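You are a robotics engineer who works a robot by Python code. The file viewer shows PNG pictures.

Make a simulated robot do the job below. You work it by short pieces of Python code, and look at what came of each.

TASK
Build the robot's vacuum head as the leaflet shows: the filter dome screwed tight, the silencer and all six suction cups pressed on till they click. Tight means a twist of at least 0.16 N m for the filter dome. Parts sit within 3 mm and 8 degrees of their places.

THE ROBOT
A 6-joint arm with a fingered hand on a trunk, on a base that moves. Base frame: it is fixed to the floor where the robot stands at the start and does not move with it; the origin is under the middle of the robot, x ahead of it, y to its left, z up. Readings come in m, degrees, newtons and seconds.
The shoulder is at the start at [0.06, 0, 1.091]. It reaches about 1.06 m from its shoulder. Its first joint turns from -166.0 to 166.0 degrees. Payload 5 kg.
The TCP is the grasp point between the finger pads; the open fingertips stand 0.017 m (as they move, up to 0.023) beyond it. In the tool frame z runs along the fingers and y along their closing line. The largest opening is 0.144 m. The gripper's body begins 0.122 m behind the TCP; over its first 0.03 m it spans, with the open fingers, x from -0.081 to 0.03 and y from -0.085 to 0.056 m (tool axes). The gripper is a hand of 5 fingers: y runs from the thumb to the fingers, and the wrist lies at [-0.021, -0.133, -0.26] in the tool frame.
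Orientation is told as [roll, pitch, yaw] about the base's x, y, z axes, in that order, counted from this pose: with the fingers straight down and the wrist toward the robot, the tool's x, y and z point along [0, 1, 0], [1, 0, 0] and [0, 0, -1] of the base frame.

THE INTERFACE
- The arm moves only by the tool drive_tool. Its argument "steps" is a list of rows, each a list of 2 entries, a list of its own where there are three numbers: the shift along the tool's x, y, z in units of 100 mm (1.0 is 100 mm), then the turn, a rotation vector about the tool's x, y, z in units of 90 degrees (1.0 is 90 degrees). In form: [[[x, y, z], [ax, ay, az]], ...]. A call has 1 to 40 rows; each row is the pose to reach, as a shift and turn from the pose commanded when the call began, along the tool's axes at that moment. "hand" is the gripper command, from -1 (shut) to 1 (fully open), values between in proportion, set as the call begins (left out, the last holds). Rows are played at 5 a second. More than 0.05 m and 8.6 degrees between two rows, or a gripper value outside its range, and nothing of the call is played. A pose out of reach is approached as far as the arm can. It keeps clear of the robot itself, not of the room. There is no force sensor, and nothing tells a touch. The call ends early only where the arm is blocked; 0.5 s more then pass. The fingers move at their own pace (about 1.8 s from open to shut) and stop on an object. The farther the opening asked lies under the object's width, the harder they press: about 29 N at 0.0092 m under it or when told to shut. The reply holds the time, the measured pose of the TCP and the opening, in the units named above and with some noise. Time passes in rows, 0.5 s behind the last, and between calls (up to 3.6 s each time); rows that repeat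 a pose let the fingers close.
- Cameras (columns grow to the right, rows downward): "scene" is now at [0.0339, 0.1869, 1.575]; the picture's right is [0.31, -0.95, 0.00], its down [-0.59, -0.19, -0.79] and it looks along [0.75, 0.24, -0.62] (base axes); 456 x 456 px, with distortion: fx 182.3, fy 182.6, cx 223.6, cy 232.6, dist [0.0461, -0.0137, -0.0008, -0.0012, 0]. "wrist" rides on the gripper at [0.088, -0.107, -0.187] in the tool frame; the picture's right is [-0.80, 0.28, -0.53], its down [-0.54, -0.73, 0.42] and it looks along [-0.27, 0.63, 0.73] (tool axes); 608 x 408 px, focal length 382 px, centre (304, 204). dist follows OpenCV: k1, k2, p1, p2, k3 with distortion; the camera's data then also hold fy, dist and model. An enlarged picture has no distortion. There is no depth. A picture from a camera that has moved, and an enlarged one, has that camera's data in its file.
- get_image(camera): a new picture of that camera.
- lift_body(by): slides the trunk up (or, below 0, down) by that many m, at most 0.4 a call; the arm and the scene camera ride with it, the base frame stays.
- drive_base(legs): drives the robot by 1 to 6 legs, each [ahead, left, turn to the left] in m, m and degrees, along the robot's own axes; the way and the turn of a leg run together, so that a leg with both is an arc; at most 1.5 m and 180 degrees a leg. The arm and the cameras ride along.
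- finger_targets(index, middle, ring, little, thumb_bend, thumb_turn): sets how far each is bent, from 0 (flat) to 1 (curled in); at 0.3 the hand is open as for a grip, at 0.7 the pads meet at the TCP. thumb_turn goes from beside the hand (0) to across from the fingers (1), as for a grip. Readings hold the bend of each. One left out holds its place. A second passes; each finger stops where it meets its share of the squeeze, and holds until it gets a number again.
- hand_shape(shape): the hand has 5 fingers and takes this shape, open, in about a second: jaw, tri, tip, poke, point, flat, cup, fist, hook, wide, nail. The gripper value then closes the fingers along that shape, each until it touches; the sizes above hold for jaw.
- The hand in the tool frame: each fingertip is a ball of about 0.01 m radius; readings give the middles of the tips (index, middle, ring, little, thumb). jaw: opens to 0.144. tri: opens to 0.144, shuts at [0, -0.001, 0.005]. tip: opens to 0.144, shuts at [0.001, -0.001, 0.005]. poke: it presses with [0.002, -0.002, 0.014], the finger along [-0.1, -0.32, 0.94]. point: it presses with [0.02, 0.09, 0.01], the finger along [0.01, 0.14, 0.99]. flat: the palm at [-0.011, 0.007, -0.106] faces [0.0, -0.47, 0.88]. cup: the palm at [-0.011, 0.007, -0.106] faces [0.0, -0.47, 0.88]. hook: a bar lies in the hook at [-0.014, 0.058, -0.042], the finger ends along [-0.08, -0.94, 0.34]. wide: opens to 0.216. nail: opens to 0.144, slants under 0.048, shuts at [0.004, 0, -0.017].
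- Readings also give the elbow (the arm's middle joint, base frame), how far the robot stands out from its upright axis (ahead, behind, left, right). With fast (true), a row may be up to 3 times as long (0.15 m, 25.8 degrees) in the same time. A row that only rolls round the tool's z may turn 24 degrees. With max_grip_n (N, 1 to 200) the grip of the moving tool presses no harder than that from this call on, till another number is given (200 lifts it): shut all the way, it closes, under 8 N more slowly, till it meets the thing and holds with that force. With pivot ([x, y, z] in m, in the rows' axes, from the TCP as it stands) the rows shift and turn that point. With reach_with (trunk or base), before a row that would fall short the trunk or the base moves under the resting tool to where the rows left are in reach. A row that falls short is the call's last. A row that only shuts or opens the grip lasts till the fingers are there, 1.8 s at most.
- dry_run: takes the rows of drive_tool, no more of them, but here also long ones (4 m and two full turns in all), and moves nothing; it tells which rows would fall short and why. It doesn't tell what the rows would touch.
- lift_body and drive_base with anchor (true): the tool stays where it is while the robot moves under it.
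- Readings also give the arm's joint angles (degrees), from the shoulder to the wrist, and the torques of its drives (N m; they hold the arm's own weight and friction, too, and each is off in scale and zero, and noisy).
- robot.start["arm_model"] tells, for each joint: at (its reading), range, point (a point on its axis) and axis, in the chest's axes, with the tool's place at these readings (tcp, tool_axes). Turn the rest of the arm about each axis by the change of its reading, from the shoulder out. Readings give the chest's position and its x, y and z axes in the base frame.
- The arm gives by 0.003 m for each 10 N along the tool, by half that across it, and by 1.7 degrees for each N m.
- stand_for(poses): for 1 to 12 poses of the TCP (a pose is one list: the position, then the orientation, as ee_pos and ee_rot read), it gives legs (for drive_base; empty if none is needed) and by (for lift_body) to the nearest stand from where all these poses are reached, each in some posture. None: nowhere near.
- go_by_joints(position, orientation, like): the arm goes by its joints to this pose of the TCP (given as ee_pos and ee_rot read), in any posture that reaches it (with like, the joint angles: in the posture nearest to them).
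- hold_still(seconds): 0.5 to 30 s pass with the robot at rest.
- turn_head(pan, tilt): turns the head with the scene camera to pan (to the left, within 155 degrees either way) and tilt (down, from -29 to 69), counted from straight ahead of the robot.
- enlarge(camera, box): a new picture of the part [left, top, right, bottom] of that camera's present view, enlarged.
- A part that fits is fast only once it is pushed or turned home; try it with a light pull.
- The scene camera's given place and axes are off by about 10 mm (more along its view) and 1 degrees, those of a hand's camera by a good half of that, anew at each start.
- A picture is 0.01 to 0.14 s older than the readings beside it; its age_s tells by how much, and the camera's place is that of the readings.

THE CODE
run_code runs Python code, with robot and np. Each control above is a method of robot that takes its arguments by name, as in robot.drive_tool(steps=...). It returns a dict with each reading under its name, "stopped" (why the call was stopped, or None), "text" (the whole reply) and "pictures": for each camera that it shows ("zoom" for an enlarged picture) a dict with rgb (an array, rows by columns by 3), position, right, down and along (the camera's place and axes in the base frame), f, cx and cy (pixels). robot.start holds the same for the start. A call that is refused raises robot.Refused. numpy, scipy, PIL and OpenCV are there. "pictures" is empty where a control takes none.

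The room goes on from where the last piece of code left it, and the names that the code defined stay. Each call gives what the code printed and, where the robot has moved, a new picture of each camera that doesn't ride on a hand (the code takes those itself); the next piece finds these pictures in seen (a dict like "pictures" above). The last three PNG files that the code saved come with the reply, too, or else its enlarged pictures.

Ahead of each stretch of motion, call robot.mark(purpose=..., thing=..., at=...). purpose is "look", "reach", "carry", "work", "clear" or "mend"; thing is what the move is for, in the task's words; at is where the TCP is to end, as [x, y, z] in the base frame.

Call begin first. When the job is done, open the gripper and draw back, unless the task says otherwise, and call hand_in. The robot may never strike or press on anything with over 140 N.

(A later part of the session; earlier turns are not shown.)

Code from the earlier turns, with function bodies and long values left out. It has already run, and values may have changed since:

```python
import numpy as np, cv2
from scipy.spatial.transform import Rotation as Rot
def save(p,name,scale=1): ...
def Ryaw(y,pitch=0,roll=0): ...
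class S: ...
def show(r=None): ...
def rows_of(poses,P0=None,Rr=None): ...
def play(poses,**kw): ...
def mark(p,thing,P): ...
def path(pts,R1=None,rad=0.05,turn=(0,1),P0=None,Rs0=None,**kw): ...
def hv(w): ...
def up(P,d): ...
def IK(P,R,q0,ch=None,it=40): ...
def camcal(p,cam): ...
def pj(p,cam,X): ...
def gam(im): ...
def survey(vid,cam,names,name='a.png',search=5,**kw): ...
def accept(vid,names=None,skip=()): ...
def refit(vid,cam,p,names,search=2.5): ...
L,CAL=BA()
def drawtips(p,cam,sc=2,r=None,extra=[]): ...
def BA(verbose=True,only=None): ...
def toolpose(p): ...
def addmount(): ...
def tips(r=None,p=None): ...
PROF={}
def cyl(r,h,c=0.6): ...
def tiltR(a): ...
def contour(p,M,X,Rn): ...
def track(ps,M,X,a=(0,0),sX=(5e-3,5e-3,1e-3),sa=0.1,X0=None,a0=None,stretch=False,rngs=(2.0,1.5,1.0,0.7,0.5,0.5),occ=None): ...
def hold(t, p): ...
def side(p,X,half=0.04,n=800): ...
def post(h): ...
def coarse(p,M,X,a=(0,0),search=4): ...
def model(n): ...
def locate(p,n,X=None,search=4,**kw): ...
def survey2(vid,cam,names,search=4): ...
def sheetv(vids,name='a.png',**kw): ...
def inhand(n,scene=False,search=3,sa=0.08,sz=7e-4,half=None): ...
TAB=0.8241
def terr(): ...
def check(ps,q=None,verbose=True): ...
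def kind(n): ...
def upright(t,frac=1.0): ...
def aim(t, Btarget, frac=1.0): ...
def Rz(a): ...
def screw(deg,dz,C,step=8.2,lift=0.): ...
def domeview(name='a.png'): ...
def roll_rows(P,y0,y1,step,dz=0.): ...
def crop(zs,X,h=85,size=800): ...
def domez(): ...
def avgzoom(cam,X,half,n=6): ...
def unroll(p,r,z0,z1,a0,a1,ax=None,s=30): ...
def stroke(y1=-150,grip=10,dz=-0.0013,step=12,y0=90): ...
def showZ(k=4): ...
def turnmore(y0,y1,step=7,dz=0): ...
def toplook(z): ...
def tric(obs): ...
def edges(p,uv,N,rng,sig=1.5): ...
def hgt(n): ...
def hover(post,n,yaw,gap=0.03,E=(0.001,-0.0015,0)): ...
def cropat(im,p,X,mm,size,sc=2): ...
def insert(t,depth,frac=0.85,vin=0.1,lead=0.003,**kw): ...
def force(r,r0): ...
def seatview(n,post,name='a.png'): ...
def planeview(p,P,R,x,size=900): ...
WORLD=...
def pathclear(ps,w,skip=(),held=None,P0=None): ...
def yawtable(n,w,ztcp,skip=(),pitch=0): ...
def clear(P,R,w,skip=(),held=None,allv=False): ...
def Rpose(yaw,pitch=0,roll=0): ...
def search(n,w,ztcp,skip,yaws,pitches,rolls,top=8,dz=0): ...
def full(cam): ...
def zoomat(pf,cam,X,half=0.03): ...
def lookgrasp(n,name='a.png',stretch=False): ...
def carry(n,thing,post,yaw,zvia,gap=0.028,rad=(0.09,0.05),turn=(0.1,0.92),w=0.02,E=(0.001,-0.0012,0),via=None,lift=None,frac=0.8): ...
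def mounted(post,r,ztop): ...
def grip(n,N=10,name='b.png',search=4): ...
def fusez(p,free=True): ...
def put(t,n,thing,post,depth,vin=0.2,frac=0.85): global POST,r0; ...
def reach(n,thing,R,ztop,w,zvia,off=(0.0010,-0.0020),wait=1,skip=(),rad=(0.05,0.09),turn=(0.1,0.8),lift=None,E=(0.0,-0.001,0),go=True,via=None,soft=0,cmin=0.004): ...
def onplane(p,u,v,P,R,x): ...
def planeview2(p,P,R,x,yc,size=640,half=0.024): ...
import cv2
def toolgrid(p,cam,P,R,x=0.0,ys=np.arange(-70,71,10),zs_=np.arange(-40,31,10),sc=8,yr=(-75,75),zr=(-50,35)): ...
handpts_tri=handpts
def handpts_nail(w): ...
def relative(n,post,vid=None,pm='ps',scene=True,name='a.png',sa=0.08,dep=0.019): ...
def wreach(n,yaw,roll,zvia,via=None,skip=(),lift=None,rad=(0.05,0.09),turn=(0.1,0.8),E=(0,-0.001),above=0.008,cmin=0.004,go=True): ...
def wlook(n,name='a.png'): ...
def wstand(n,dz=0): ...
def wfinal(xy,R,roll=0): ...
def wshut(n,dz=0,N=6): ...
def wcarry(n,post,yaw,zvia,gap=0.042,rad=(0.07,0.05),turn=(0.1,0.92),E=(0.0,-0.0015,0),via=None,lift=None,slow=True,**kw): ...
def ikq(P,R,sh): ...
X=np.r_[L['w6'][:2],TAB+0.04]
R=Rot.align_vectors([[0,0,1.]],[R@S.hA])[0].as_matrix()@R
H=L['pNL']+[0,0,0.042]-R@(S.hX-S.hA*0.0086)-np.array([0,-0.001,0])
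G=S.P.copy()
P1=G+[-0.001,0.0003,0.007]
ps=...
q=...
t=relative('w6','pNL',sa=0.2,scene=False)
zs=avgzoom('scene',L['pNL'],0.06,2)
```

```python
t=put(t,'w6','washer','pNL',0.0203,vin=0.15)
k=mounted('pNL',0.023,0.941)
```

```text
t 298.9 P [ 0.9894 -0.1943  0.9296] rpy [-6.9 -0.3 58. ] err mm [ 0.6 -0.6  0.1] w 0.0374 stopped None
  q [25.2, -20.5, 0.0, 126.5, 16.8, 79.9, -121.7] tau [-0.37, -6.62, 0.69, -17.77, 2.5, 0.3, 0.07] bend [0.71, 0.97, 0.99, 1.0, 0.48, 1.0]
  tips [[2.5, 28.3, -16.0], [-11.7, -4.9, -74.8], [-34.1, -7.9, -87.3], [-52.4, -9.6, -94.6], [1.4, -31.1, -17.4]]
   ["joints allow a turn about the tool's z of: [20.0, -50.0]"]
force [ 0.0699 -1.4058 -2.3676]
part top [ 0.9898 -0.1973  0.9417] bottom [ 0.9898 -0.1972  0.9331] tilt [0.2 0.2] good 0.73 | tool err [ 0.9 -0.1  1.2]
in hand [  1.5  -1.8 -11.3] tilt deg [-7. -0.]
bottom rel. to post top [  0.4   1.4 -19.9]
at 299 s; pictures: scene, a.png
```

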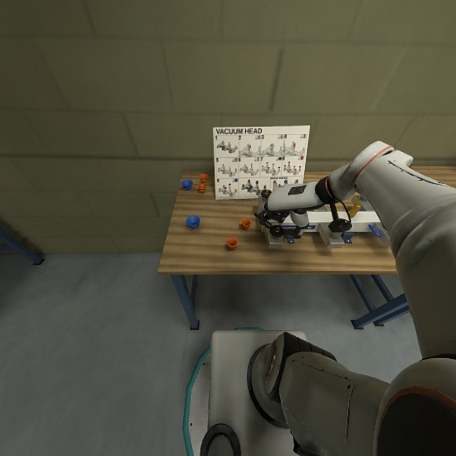

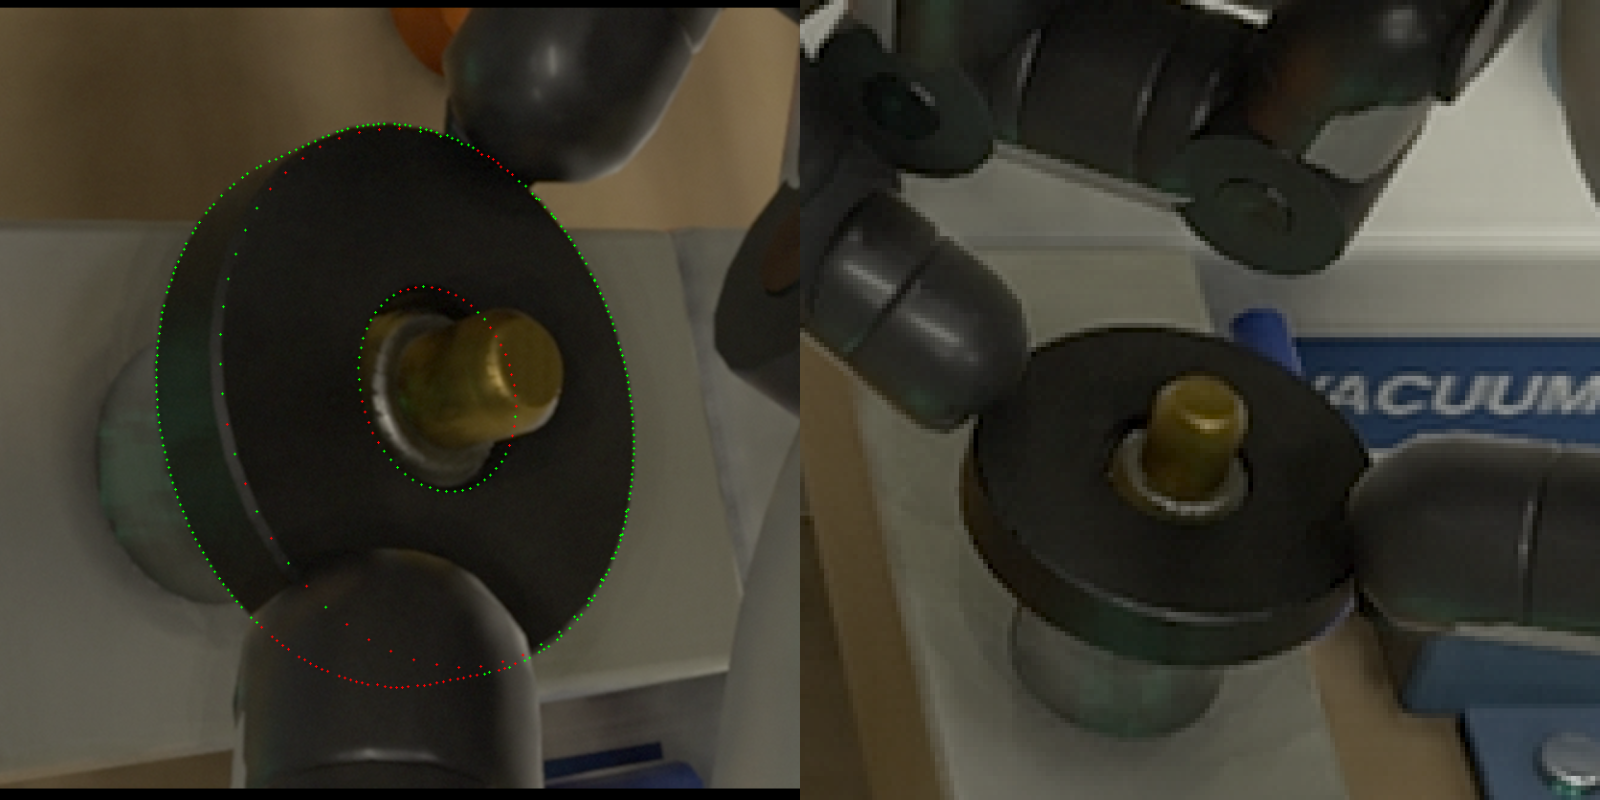

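```python
ims=[];CZ={}
for n in ['o3','o4','o2','o1','b2','b1']:
    X=np.r_[L[n][:2],TAB+0.018];zs=avgzoom('scene',X,0.035,6);CZ[n]=zs;ims.append(cropat(cv2.resize(gam(zs['rgb']),None,fx=2,fy=2,interpolation=cv2.INTER_CUBIC),zs,X,36,640))
save(np.vstack([np.hstack(ims[:3]),np.hstack(ims[3:])]),'a.png')
wf=full('wrist');save(cv2.resize(gam(wf['rgb']),None,fx=2,fy=2),'b.png')
```

```text
at 299 s; pictures: a.png, b.png
```

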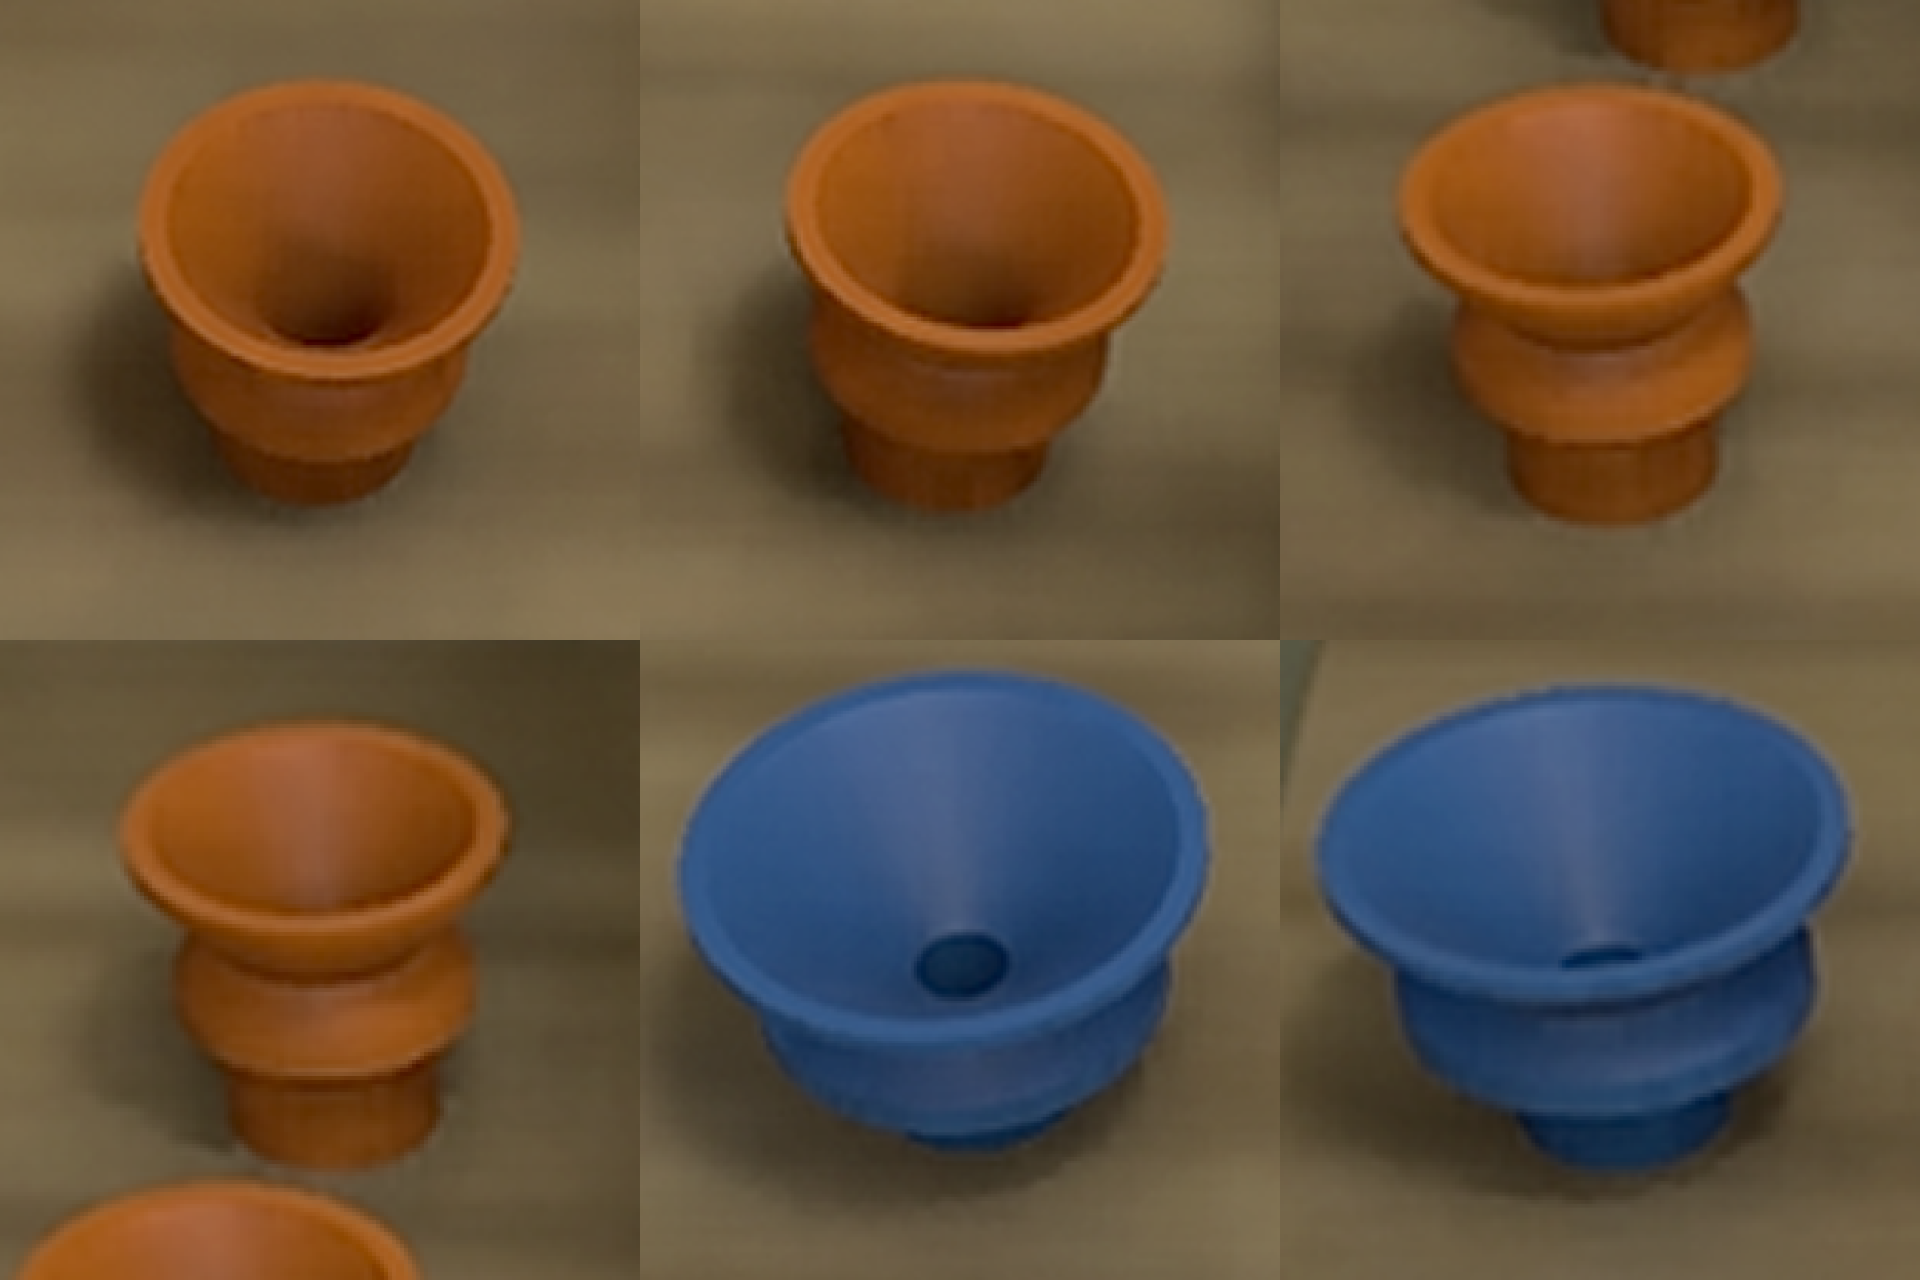

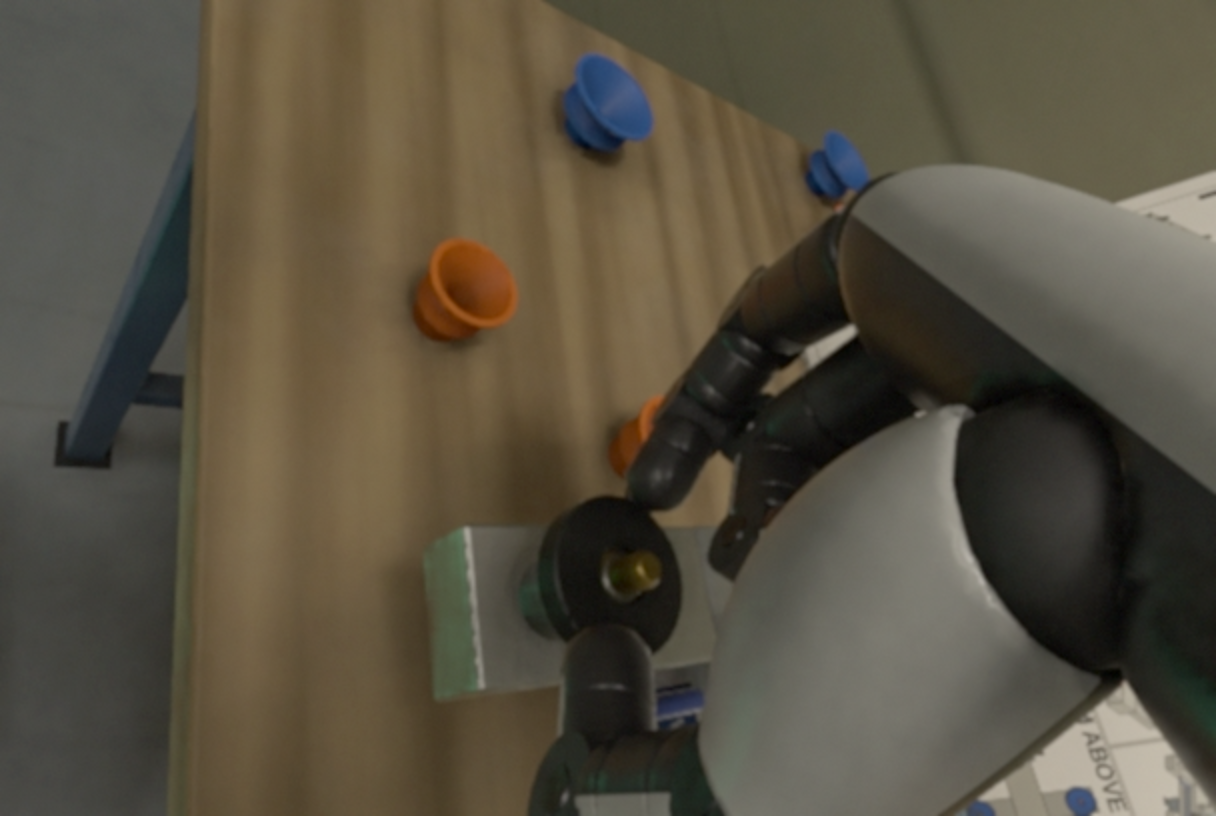

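```python
from scipy.optimize import least_squares
from scipy.ndimage import gaussian_filter
def cupsil(p,n,X=None):
    X=np.r_[L[n][:2],TAB+0.02] if X is None else X
    im=gaussian_filter(np.asarray(p['rgb'],float),(0.7,0.7,0));im=cv2.resize(im,None,fx=3,fy=3,interpolation=cv2.INTER_CUBIC)
    s=im.sum(2)+15
    c=(im[...,0]-im[...,1])/s if n[0]=='o' else (im[...,2]-im[...,0])/s
    u,v=((pj(p,p['cam'],X)[0]+.5)*3).astype(int)
    th=0.2 if n[0]=='o' else 0.05
    m=(c>th).astype(np.uint8);m=cv2.morphologyEx(m,cv2.MORPH_OPEN,np.ones((7,7)))
    cs=[q for q in cv2.findContours(m,cv2.RETR_EXTERNAL,cv2.CHAIN_APPROX_NONE)[0] if cv2.pointPolygonTest(q,(int(u),int(v)),False)>0][0][:,0]
    cs=cs[::max(1,len(cs)//150)];return (cs+.5)/3-.5
OB={'o':[],'b':[]}
for n in ['o3','o4','o2','o1','b2','b1']: OB[n[0]].append((n,CZ[n],cupsil(CZ[n],n)))
for n in ['o3','b2','b1']:
    z=avgzoom('wrist',np.r_[L[n][:2],TAB+0.018],0.04,3);OB[n[0]].append((n,z,cupsil(z,n)))
def prof_of(v):
    Rr,H,rw,zw,rb,zb,rn,zn=v
    return [(Rr-0.7,0),(Rr,-0.8),(Rr-0.3,-1.9),(Rr-1.8,-2.6),(rw,-zw),(rb-0.25,-zb+0.9),(rb,-zb),(rb-0.25,-zb-0.9),(rn,-zn),(rn,-H+0.5),(rn-0.5,-H)]
def cres(x,obs):
    pr=np.array(prof_of(x[:8]));zz=np.linspace(-x[1],0,300);rr=np.interp(zz,pr[::-1,1],pr[::-1,0]);out=[]
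    for i,(n,p,cs) in enumerate(obs):
        R,o=camcal(p,p['cam']);d=np.c_[(cs[:,0]-p['cx'])/p['f'],(cs[:,1]-p['cy'])/p['f'],np.ones(len(cs))]@R.T
        c=L[n][:2]*1000+x[8+2*i:10+2*i];Z=TAB*1000+x[1]+zz
        Q=o[:2]*1000+(Z[None,:,None]-o[2]*1000)*(d[:,None,:2]/d[:,None,2:])
        f=(np.linalg.norm(Q-c,axis=2)-rr).min(1);out.append(f*(0.5 if p['cam']=='scene' else 1))
    return np.concatenate(out)
FITC={}
for k_,v0 in (('o',[20.6,35.5,12,11,16,18,11,24]),('b',[28.6,35.5,17,11,22,18,11,24])):
    obs=OB[k_];x0=np.r_[v0,np.zeros(2*len(obs))]
    s=least_squares(lambda x:np.r_[cres(x,obs),(x[:8]-v0)*0.05],x0,loss='soft_l1',f_scale=0.2,diff_step=None,x_scale=1,method='trf',jac='3-point')
    FITC[k_]=s.x;print(k_,np.round(s.x[:8],1),np.round(s.x[8:].reshape(-1,2),1).tolist(),'rms',np.median(np.abs(s.fun)))
    PROF[k_]={'prof':prof_of(s.x[:8]),'top':[(s.x[0]-2.8,-0.2)]}
ims=[]
for k_ in 'ob':
    for n,p,cs in OB[k_][-3:]:
        f=locate(p,n,np.r_[L[n][:2],TAB+hgt(n)]);print(n,p['cam'],np.round(f['d']*1000,1),f['good']);ims.append(cv2.resize(f['vis'],(640,640)))
save(np.vstack([np.hstack(ims[:3]),np.hstack(ims[3:])]),'a.png')
```

```text
o [21.2 36.7 15.4 13.  17.1 21.1 12.  24.4] [[-0.3, -0.8], [-0.4, -1.0], [0.2, -1.5], [0.4, -1.9], [1.8, -0.8]] rms 0.08828189818428323
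b [29.1 36.4 18.  10.9 23.  20.7 11.9 24.8] [[0.2, -0.9], [0.9, -2.5], [2.7, -1.8], [2.5, -3.9]] rms 0.11087040291257111
o2 scene [ 0.2 -1.7 -0. ] 0.2727272727272727
o1 scene [ 0.1 -1.9 -0. ] 0.2724867724867725
o3 wrist [ 2.  -0.6 -0. ] 0.4913494809688581
b1 scene [ 0.9 -2.1 -0. ] 0.46205357142857145
b2 wrist [ 2.7 -1.7 -0. ] 0.6988847583643123
b1 wrist [ 2.6 -3.8 -0. ] 0.5919732441471572
at 299 s; pictures: a.png
```

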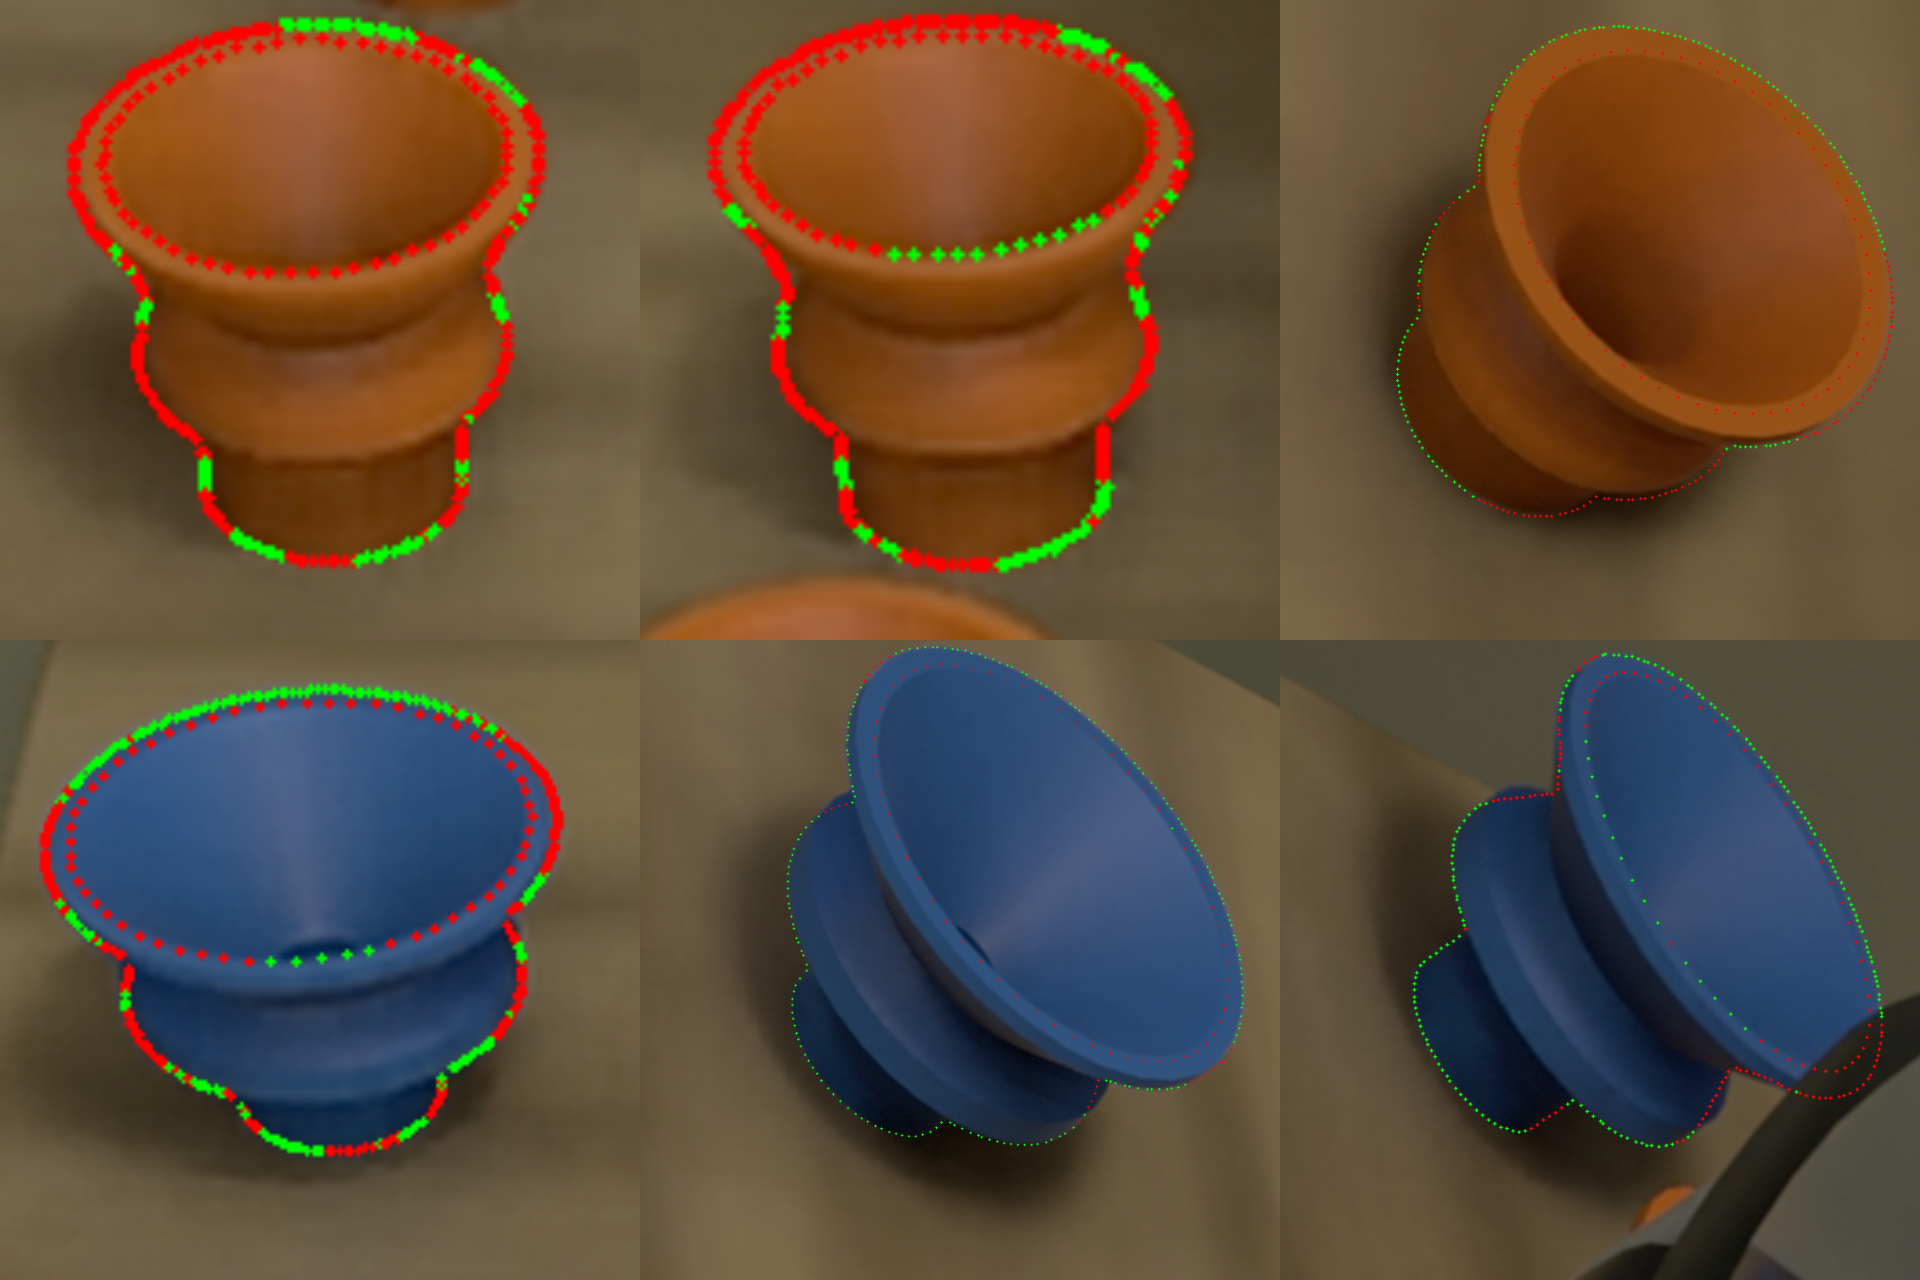

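```python
def prof_of(v):
    Rr,H,rw,zw,rb,zb1,zb2,rn=v
    return [(Rr-0.6,0),(Rr,-0.7),(Rr-0.1,-1.7),(Rr-1.5,-2.4),(rw,-zw),(rb-0.3,-zb1),(rb,-(zb1+zb2)/2),(rb-0.3,-zb2),(rn,-zb2-2.5),(rn,-H+0.5),(rn-0.5,-H)]
def refit_cup(k_,obs,v,its=3):
    v=np.array(v,float);v0=v.copy();off=np.zeros((len(obs),2))
    for it in range(its):
        PROF[k_]={'prof':prof_of(v),'top':[(v[0]-3.1,-0.1)]};O=[]
        for i,(n,p) in enumerate(obs):
            f=locate(p,n,np.r_[L[n][:2],TAB+v[1]/1000]);off[i]=(f['X'][:2]-L[n][:2])*1000
            Q,N=contour(p,{'prof':PROF[k_]['prof']},f['X'],np.eye(3));uv=pj(p,p['cam'],Q+f['X']);R,c=camcal(p,p['cam']);kk=p['f']/((f['X']-c)@R[:,2])/1000
            d,w=edges(p,uv,N,max(2.,0.8*kk));O.append((n,p,(uv+N*d[:,None])[w>0]))
        s=least_squares(lambda x:np.r_[cres(x,O),(x[:8]-v0)*0.15],np.r_[v,off.ravel()],loss='cauchy',f_scale=0.15,jac='3-point');v=s.x[:8]
    PROF[k_]={'prof':prof_of(v),'top':[(v[0]-3.1,-0.1)]};print(k_,np.round(v,1),np.median(np.abs(s.fun)));return v
VO=refit_cup('o',[(n,p) for n,p,_ in OB['o']],[20.9,36.2,13,13,16.7,19.5,22,11.7])
VB=refit_cup('b',[(n,p) for n,p,_ in OB['b']],[28.9,36.2,17,13,22.9,18.5,22,11.7])
ims=[]
for n,p,cs in [OB['o'][-1]]+OB['b'][-2:]:
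    f=locate(p,n,np.r_[L[n][:2],TAB+hgt(n)]);print(n,p['cam'],np.round(f['d']*1000,1),f['good']);ims.append(cv2.resize(f['vis'],(640,640)))
save(np.hstack(ims),'a.png')
for n,p,cs in OB['o'][:4]+OB['b'][:2]:
    f=locate(p,n,np.r_[L[n][:2],TAB+hgt(n)]);print(n,np.round(f['d']*1000,1))
handpts=handpts_tri
for n in ['o4','o3','o2','b2','b1']: yawtable(n,0.056 if n[0]=='o' else 0.072,TAB+0.0225)
```

```text
o [20.8 36.6 16.3 13.2 16.6 16.2 21.7 11.9] 0.014536349250052094
b [28.9 36.3 17.4 13.4 23.  17.  21.6 11.8] 0.032579500832138564
o3 wrist [ 1.7 -0.7  0. ] 0.926056338028169
b2 wrist [ 2.6 -1.7 -0. ] 0.9356060606060606
b1 wrist [ 2.6 -3.7 -0. ] 0.7466216216216216
o3 [ 0.  -0.7  0. ]
o4 [-0.2 -1.   0. ]
o2 [ 0.4 -1.6 -0. ]
o1 [ 0.3 -2.  -0. ]
b2 [ 0.2 -0.6 -0. ]
b1 [ 0.9 -2.1 -0. ]
o4  -60:-11 -50:-11 -40:-11 -30:-11 -20:-11 -10:-11 0:-10 10:-3 20:3 30:8 40:8 50:1 60:-5 70:-9 80:-12 90:-14 100:-13 110:-10
o3  -60:41 -50:34 -40:31 -30:32 -20:34 -10:35 0:38 10:39 20:36 30:37 40:40 50:47 60:55 70:50 80:47 90:47 100:48 110:50
o2  -60:-1 -50:-11 -40:-12 -30:-13 -20:-15 -10:-15 0:-18 10:-14 20:-12 30:-10 40:-10 50:-12 60:-13 70:-17 80:-21 90:X-22 100:X-30 110:X-34
b2  -60:93 -50:99 -40:107 -30:115 -20:119 -10:126 0:128 10:118 20:109 30:102 40:97 50:95 60:95 70:98 80:103 90:110 100:119 110:125
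b1  -60:X15 -50:X13 -40:X11 -30:13 -20:19 -10:27 0:30 10:30 20:29 30:19 40:9 50:-0 60:-7 70:X-8 80:X-6 90:X-11 100:X-24 110:X-23
at 299 s; pictures: a.png
```

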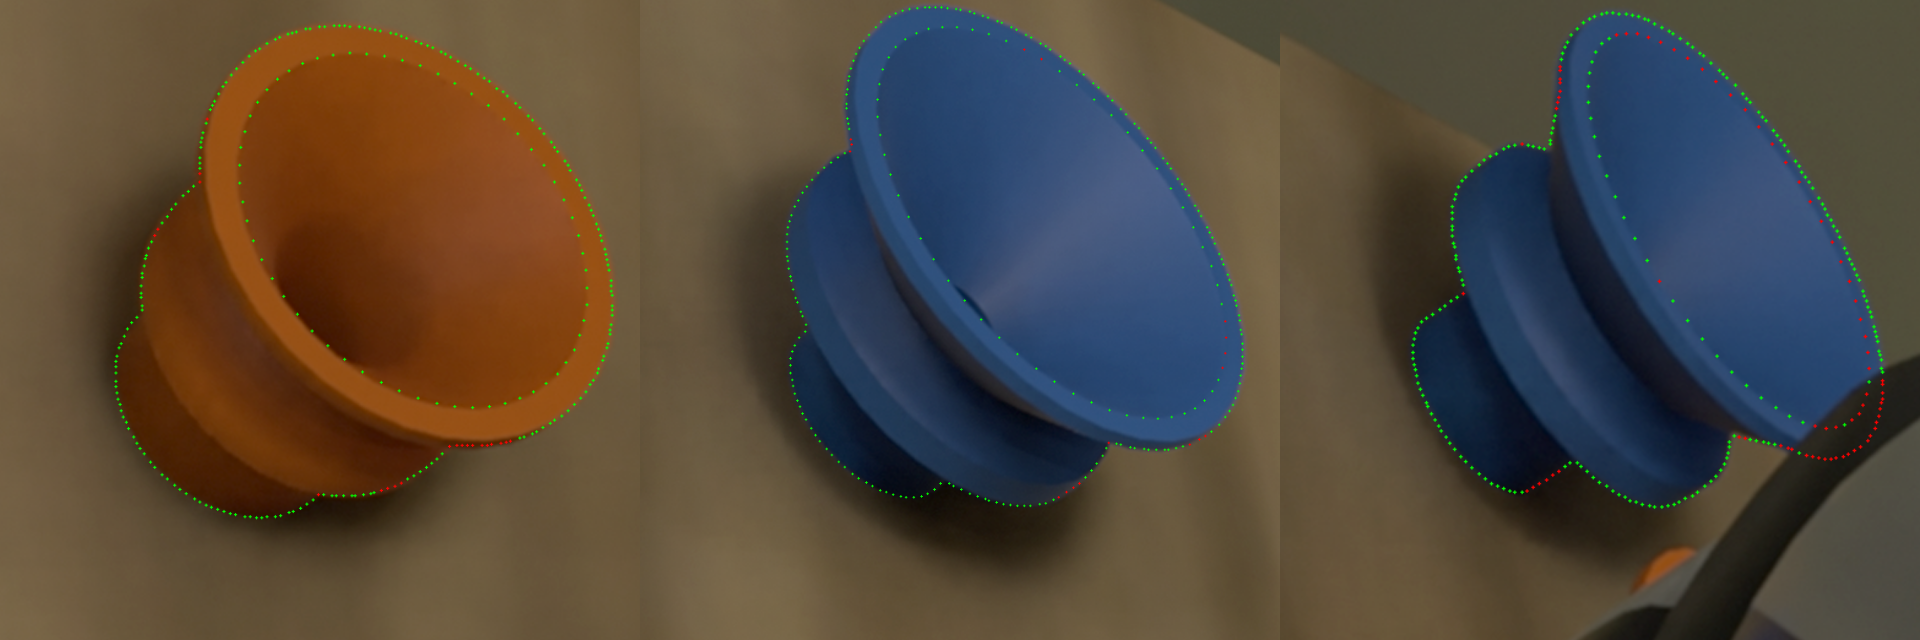

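```python
VO[2]=13.2;VO[5]=17;PROF['o']={'prof':prof_of(VO),'top':[(VO[0]-3.1,-0.1)]}
for n,d in dict(o3=(0,-0.4),o4=(-0.1,-0.6),o2=(0.3,-1.0),o1=(0.2,-1.2),b2=(0.3,-0.4),b1=(0.6,-1.3)).items():
    L[n]=np.r_[L[n][:2]+np.array(d)/1000,TAB+hgt(n)]
search('o4',0.056,TAB+0.0235,(),range(24,50,4),[0,3],[0,3,6],top=6)
search('o2',0.056,TAB+0.0235,(),range(-10,30,5),[0,4,8,12],[8,12,16,20],top=5)
search('o1',0.056,TAB+0.0235,('o2',),range(0,35,5),[0,4,8,12],[10,14,18,22],top=5)
print(WORLD)
```

```text
o4 yaw 32 pitch 0 roll 6 j4 127 {'armL': 18, 'beam': 20, 'pFL_941': 23, 'pFL_932': 34}
o4 yaw 36 pitch 0 roll 6 j4 126 {'beam': 17, 'armL': 18, 'pFL_941': 27, 'pFL_932': 38}
o4 yaw 32 pitch 3 roll 6 j4 129 {'armL': 16, 'beam': 19, 'pFL_941': 23, 'pFL_932': 34}
o4 yaw 28 pitch 0 roll 6 j4 127 {'armL': 16, 'pFL_941': 20, 'beam': 20, 'pFL_932': 31}
o4 yaw 36 pitch 0 roll 3 j4 124 {'beam': 14, 'armL': 15, 'pFL_941': 22, 'pFL_932': 33}
o4 yaw 36 pitch 3 roll 6 j4 128 {'beam': 15, 'armL': 16, 'pFL_941': 26, 'pFL_932': 37}
o2 yaw 5 pitch 12 roll 16 j4 82 {'o1': 16, 'leaflet': 17, 'b1': 18, 'plate': 40}
o2 yaw -5 pitch 12 roll 20 j4 74 {'o1': 18, 'leaflet': 20, 'b1': 24, 'plate': 40}
o2 yaw 0 pitch 12 roll 20 j4 78 {'o1': 17, 'b1': 20, 'leaflet': 22, 'plate': 43}
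o2 yaw 5 pitch 12 roll 20 j4 81 {'b1': 16, 'o1': 17, 'leaflet': 24, 'plate': 40}
o2 yaw 10 pitch 8 roll 16 j4 79 {'b1': 14, 'o1': 14, 'leaflet': 20, 'plate': 38}
o1 yaw 5 pitch 0 roll 18 j4 24 {'leaflet': 27, 'plate': 36, 'b1': 36, 'wall': 49}
o1 yaw 10 pitch 0 roll 18 j4 32 {'leaflet': 24, 'plate': 37, 'b1': 41, 'wall': 50}
o1 yaw 15 pitch 0 roll 18 j4 37 {'leaflet': 21, 'plate': 34, 'b1': 45, 'wall': 51}
o1 yaw 0 pitch 4 roll 18 j4 34 {'leaflet': 27, 'b1': 31, 'plate': 35, 'wall': 52}
o1 yaw 5 pitch 4 roll 18 j4 40 {'leaflet': 24, 'b1': 36, 'plate': 38, 'wall': 52}
{'b1': (array([0.6368, 0.1947]), 0.029, 0.8241, 0.8601000000000001), 'b2': (array([ 0.6943, -0.0717]), 0.029, 0.8241, 0.8601000000000001), 'o1': (array([0.7169, 0.2565]), 0.021, 0.8241, 0.8601000000000001), 'o2': (array([0.7126, 0.1665]), 0.021, 0.8241, 0.8601000000000001), 'o3': (array([ 0.8476, -0.1817]), 0.021, 0.8241, 0.8601000000000001), 'o4': (array([ 0.9074, -0.0782]), 0.021, 0.8241, 0.8601000000000001), 'pFL': (array([0.9886, 0.0022]), 0.0075, 0.908, np.float64(0.9529175801296587)), 'pNL': (array([ 0.9895, -0.1978]), 0.0075, 0.908, np.float64(0.9529892952179293)), 'pFM': (array([1.1887, 0.0039]), 0.0075, 0.908, 0.983), 'pNM': (array([ 1.1899, -0.1961]), 0.0075, 0.908, 0.983), 'pFR': (array([1.3878, 0.0042]), 0.0075, 0.908, np.float64(0.9529580921737721)), 'pNR': (array([ 1.3888, -0.1956]), 0.0075, 0.908, np.float64(0.9529076138037675)), 'dome': (array([ 1.0891, -0.097 ]), 0.023, 0.908, 0.966), 'sil': (array([ 1.2887, -0.0961]), 0.011, 0.908, 0.964), 'pFL_932': (array([0.9886, 0.0022]), 0.0125, 0.908, 0.932), 'pNL_932': (array([ 0.9895, -0.1978]), 0.0125, 0.908, 0.932), 'pNR_932': (array([ 1.3888, -0.1956]), 0.0125, 0.908, 0.932), 'pFR_932': (array([1.3878, 0.0042]), 0.0125, 0.908, 0.932), 'pFM_962':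 (array([1.1887, 0.0039]), 0.0125, 0.908, 0.962), 'pNM_962': (array([ 1.1899, -0.1961]), 0.0125, 0.908, 0.962), 'pFR_941': (array([1.3878, 0.0042]), 0.023, 0.908, 0.941), 'pNR_941': (array([ 1.3888, -0.1956]), 0.023, 0.908, 0.941), 'pFM_971': (array([1.1887, 0.0039]), 0.023, 0.908, 0.971), 'pNM_971': (array([ 1.1899, -0.1961]), 0.023, 0.908, 0.971), 'pFL_941': (array([0.9886, 0.0022]), 0.023, 0.908, 0.941), 'pNL_941': (array([ 0.9895, -0.1978]), 0.023, 0.908, 0.941)}
at 299 s; pictures: none, as the robot has not moved
```

```python
ZC={'o':TAB+0.0235,'b':TAB+0.022};WC={'o':0.056,'b':0.072}
R=Rpose(34,1.5,4);off=np.array([0.001,-0.001,0]);n='o4'
G=np.r_[L[n][:2],ZC['o']]-R@(off+[0,0,0.005])*[1,1,0]-np.array([0,-0.001,0]);S.off=off
Hh=G+[-0.008,0.006,0.125]
handpts=handpts_nail
ps=[(S.P,S.R)]+path([np.r_[S.P[:2],0.985],Hh],R,rad=0.035,turn=(0.2,1));assert check(ps)
c=pathclear(ps[2:],0.06,('pNL','pNL_932','pNL_941'),P0=ps[1]);handpts=handpts_tri
print(clear(Hh,R,0.144,allv=True),clear(Hh,R,0.1,allv=True))
ps2=path([up(G,0.06),G],R,P0=Hh,Rs0=R,rad=0.03,acc=0.12,v0=0.05)
for i,(P_,R_) in enumerate(ps2): print(np.round(P_,3),clear(P_,R_,max(0.056,0.144-0.016*i),(n,),allv=True))
print(robot.dry_run(steps=rows_of(ps+ps2))['text'].split('\n')[0])
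if c>0.004:
    mark('reach','orange suction cup',G);play(ps,hand=hv(0.06),max_grip_n=200)
    S.r=robot.hand_shape(shape='tri');show()
```

```text
rows 8 ik err 0.0000 min sv 0.067 max step [ 7.  3.  0.  3.  2. 10. 16.] end [  3. -11.   0. 113.  12.  55. -65.] min j6 55 max j4 126
least clearance 46 mm to armL
{'pNL_941': 44, 'armL': 52, 'beam': 52, 'pNL': 55} {'beam': 57, 'armL': 57, 'pNL_941': 64, 'pNL': 73}
[ 0.9   -0.071  0.968] {'pNL_941': 42, 'armL': 47, 'beam': 48, 'pNL': 52}
[ 0.901 -0.072  0.959] {'beam': 40, 'armL': 40, 'pNL_941': 44, 'pNL': 55}
[ 0.903 -0.073  0.944] {'beam': 29, 'armL': 30, 'pNL_941': 43, 'pNL': 55}
[ 0.905 -0.075  0.925] {'beam': 20, 'armL': 20, 'pNL_941': 42, 'pFL_941': 47}
[ 0.907 -0.076  0.901] {'beam': 15, 'armL': 16, 'pFL_941': 31, 'pFL': 42}
[ 0.907 -0.077  0.88 ] {'beam': 16, 'armL': 17, 'pFL_941': 25, 'pFL_932': 36}
[ 0.907 -0.077  0.864] {'beam': 17, 'armL': 18, 'pFL_941': 23, 'pFL_932': 35}
[ 0.907 -0.077  0.854] {'beam': 16, 'armL': 17, 'pFL_941': 21, 'pFL_932': 33}
[ 0.907 -0.077  0.848] {'armL': 15, 'beam': 16, 'pFL_941': 20, 'pFL_932': 32}
every row is in reach
t 303.1 P [ 0.9013 -0.0703  0.971 ] rpy [-3.9 -1.3 34.3] err mm [ 1.9  0.4 -1.6] w 0.1289 stopped None
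  q [3.1, -11.2, 0.0, 113.1, 12.2, 55.4, -66.3] tau [-0.44, -10.41, 0.85, -20.69, 1.69, -1.07, 0.09] bend [0.32, 0.36, 0.95, 0.96, 0.34, 0.98]
  tips [[11.7, 79.9, 4.7], [-12.5, 71.5, 6.0], [-35.0, -10.1, -79.0], [-51.7, -11.6, -88.0], [-0.6, -81.3, 3.2]]
at 303 s; pictures: scene
```

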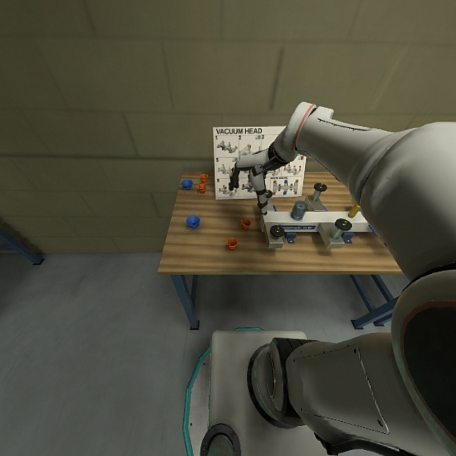

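```python
play(ps2,hand=hv(0.056));show()
f=lookgrasp('o4')
z=f['z'];zs=avgzoom('scene',L['o4']-[0,0,0.01],0.045,3)
save(np.hstack([cv2.resize(drawtips(avgzoom('wrist',L['o4']-[0,0,0.01],0.05,1),'wrist'),(1216,816)),cropat(gam(zs['rgb']),zs,L['o4']-[0,0,0.01],55,816,1)[:,18:798]]),'b.png')
```

```text
t 305.8 P [ 0.9072 -0.0776  0.8461] rpy [-3.9 -1.2 34.3] err mm [-0.1 -0.9 -1.5] w 0.0535 stopped None
  q [4.2, -6.5, 0.0, 126.7, 30.0, 37.7, -78.2] tau [-0.6, -11.69, 0.73, -19.21, 1.55, -0.81, 0.18] bend [0.55, 0.55, 0.95, 0.96, 0.55, 1.0]
  tips [[11.8, 36.4, 6.1], [-12.2, 36.9, 6.4], [-35.0, -10.1, -79.0], [-51.8, -11.1, -88.8], [0.2, -38.1, 3.8]]
   ["joints allow a turn about the tool's z of: [10.0, -90.0]"]
o4 seen off by [-0.2  0.2] good 0.83 st [0. 0.] in tool [  0.7  -1.2 -13.4] corr [-0.4 -1.1  0. ] tool err [ 0.2  0.3 -0.2]
at 306 s; pictures: scene, a.png, b.png
```

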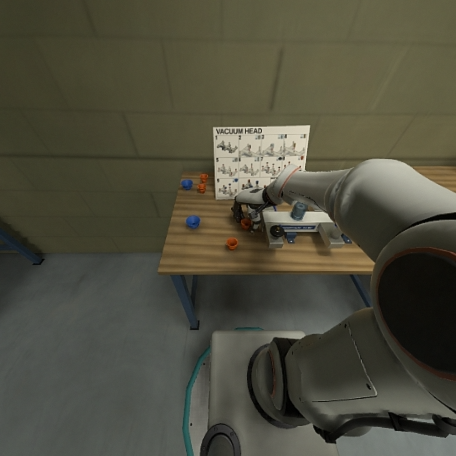

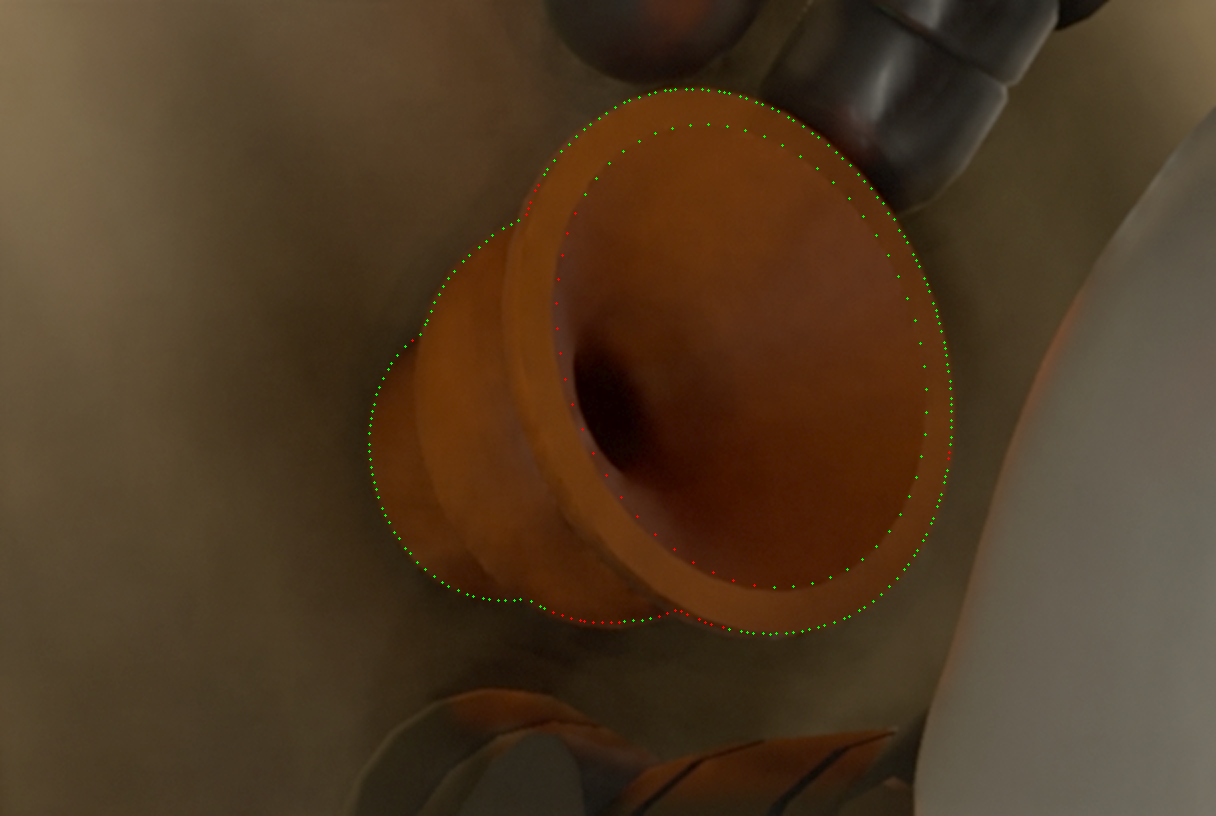

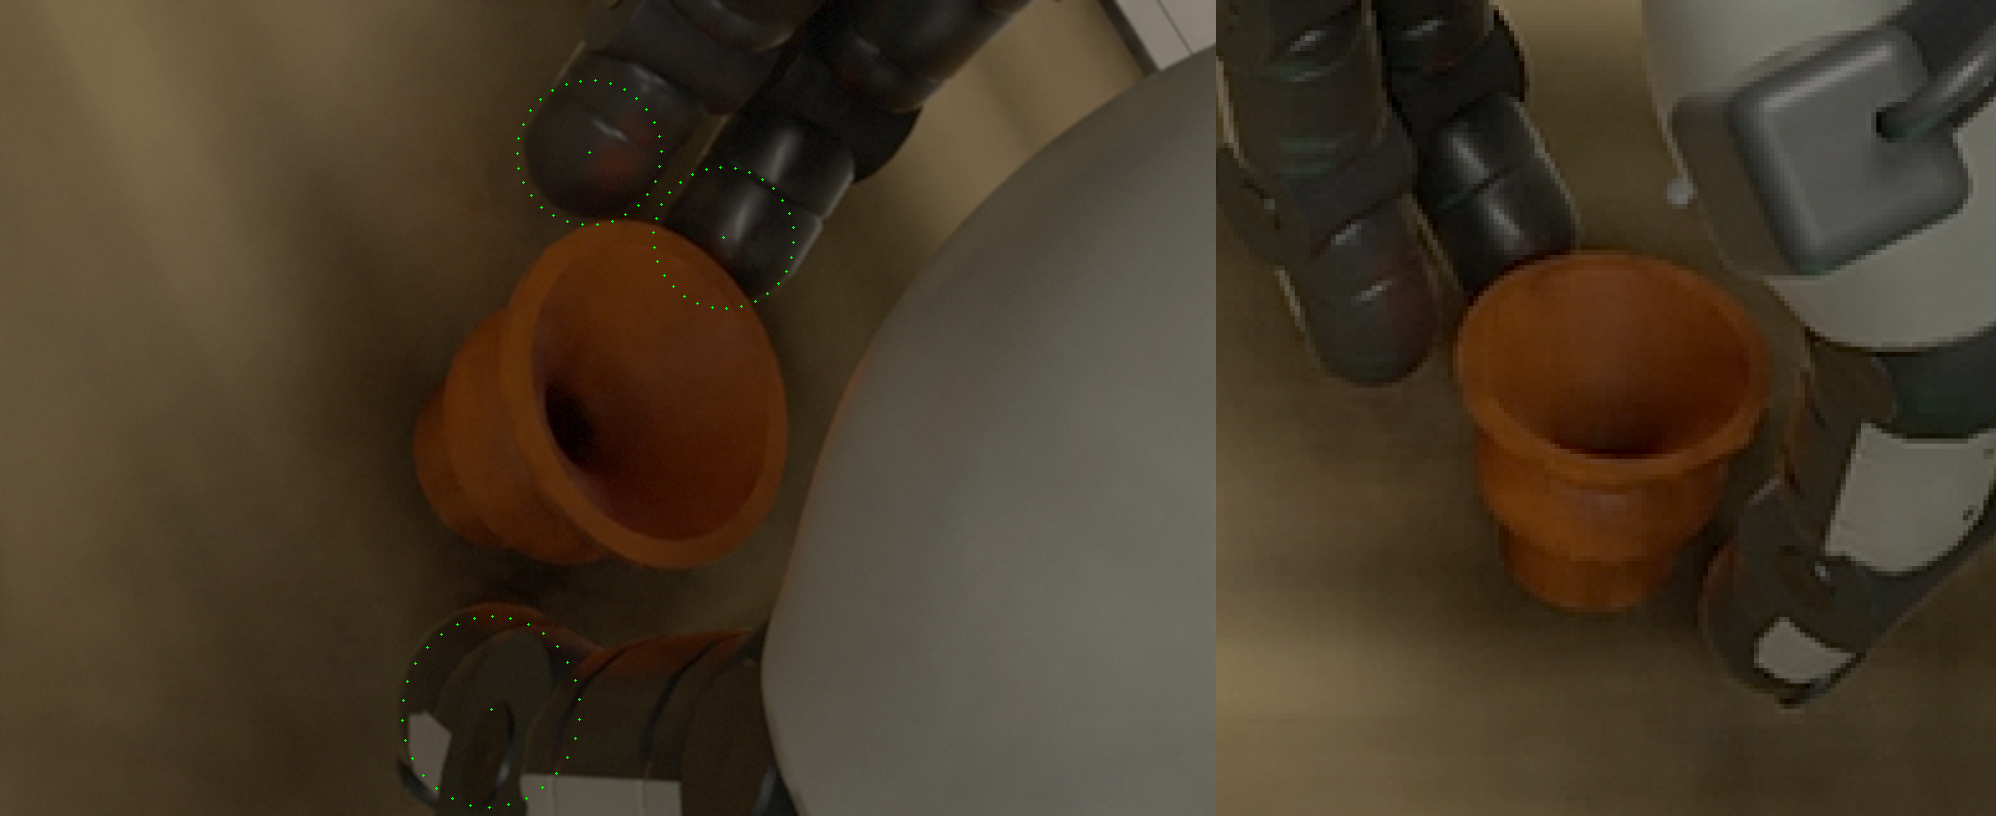

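```python
rB=S.r
t=grip('o4',15);print(force(S.r,rB))
t2=inhand('o4',sz=3e-3,sa=0.15)
zs=avgzoom('scene',L['o4']-[0,0,0.01],0.045,3)
save(np.hstack([t2['vis'][0],cropat(gam(zs['rgb']),zs,L['o4']-[0,0,0.01],55,816,1)[:,18:798]]),'b.png')
```

```text
t 307.3 P [ 0.9072 -0.0777  0.8464] rpy [-3.9 -1.3 34.3] err mm [-0.2 -1.  -1.2] w 0.0249 stopped None
  q [4.2, -6.5, 0.0, 126.7, 30.0, 37.7, -78.2] tau [-0.24, -11.12, 0.71, -19.24, 1.41, -0.78, 0.17] bend [0.63, 0.64, 0.96, 0.97, 0.63, 1.0]
  tips [[13.0, 23.0, 6.6], [-11.9, 21.1, 5.1], [-36.2, -10.1, -80.9], [-51.1, -10.8, -89.9], [-0.3, -22.9, 4.1]]
   ["joints allow a turn about the tool's z of: [10.0, -90.0]"]
part top [ 0.9055 -0.0769  0.8616] bottom [ 0.9065 -0.0779  0.825 ] tilt [-1.7 -1.6] good 0.82 | tool err [0.1 0.2 0.2]
in hand [  0.8   1.2 -13.8] tilt deg [-3.6  3.7]
[ 0.5022 -0.4266 -0.3915]
part top [ 0.9054 -0.0774  0.8623] bottom [ 0.9065 -0.0785  0.8257] tilt [-1.7 -1.7] good 0.83 | tool err [0.1 0.2 0.2]
in hand [  1.2   0.8 -14.6] tilt deg [-3.5  3.9]
at 307 s; pictures: scene, b.png
```

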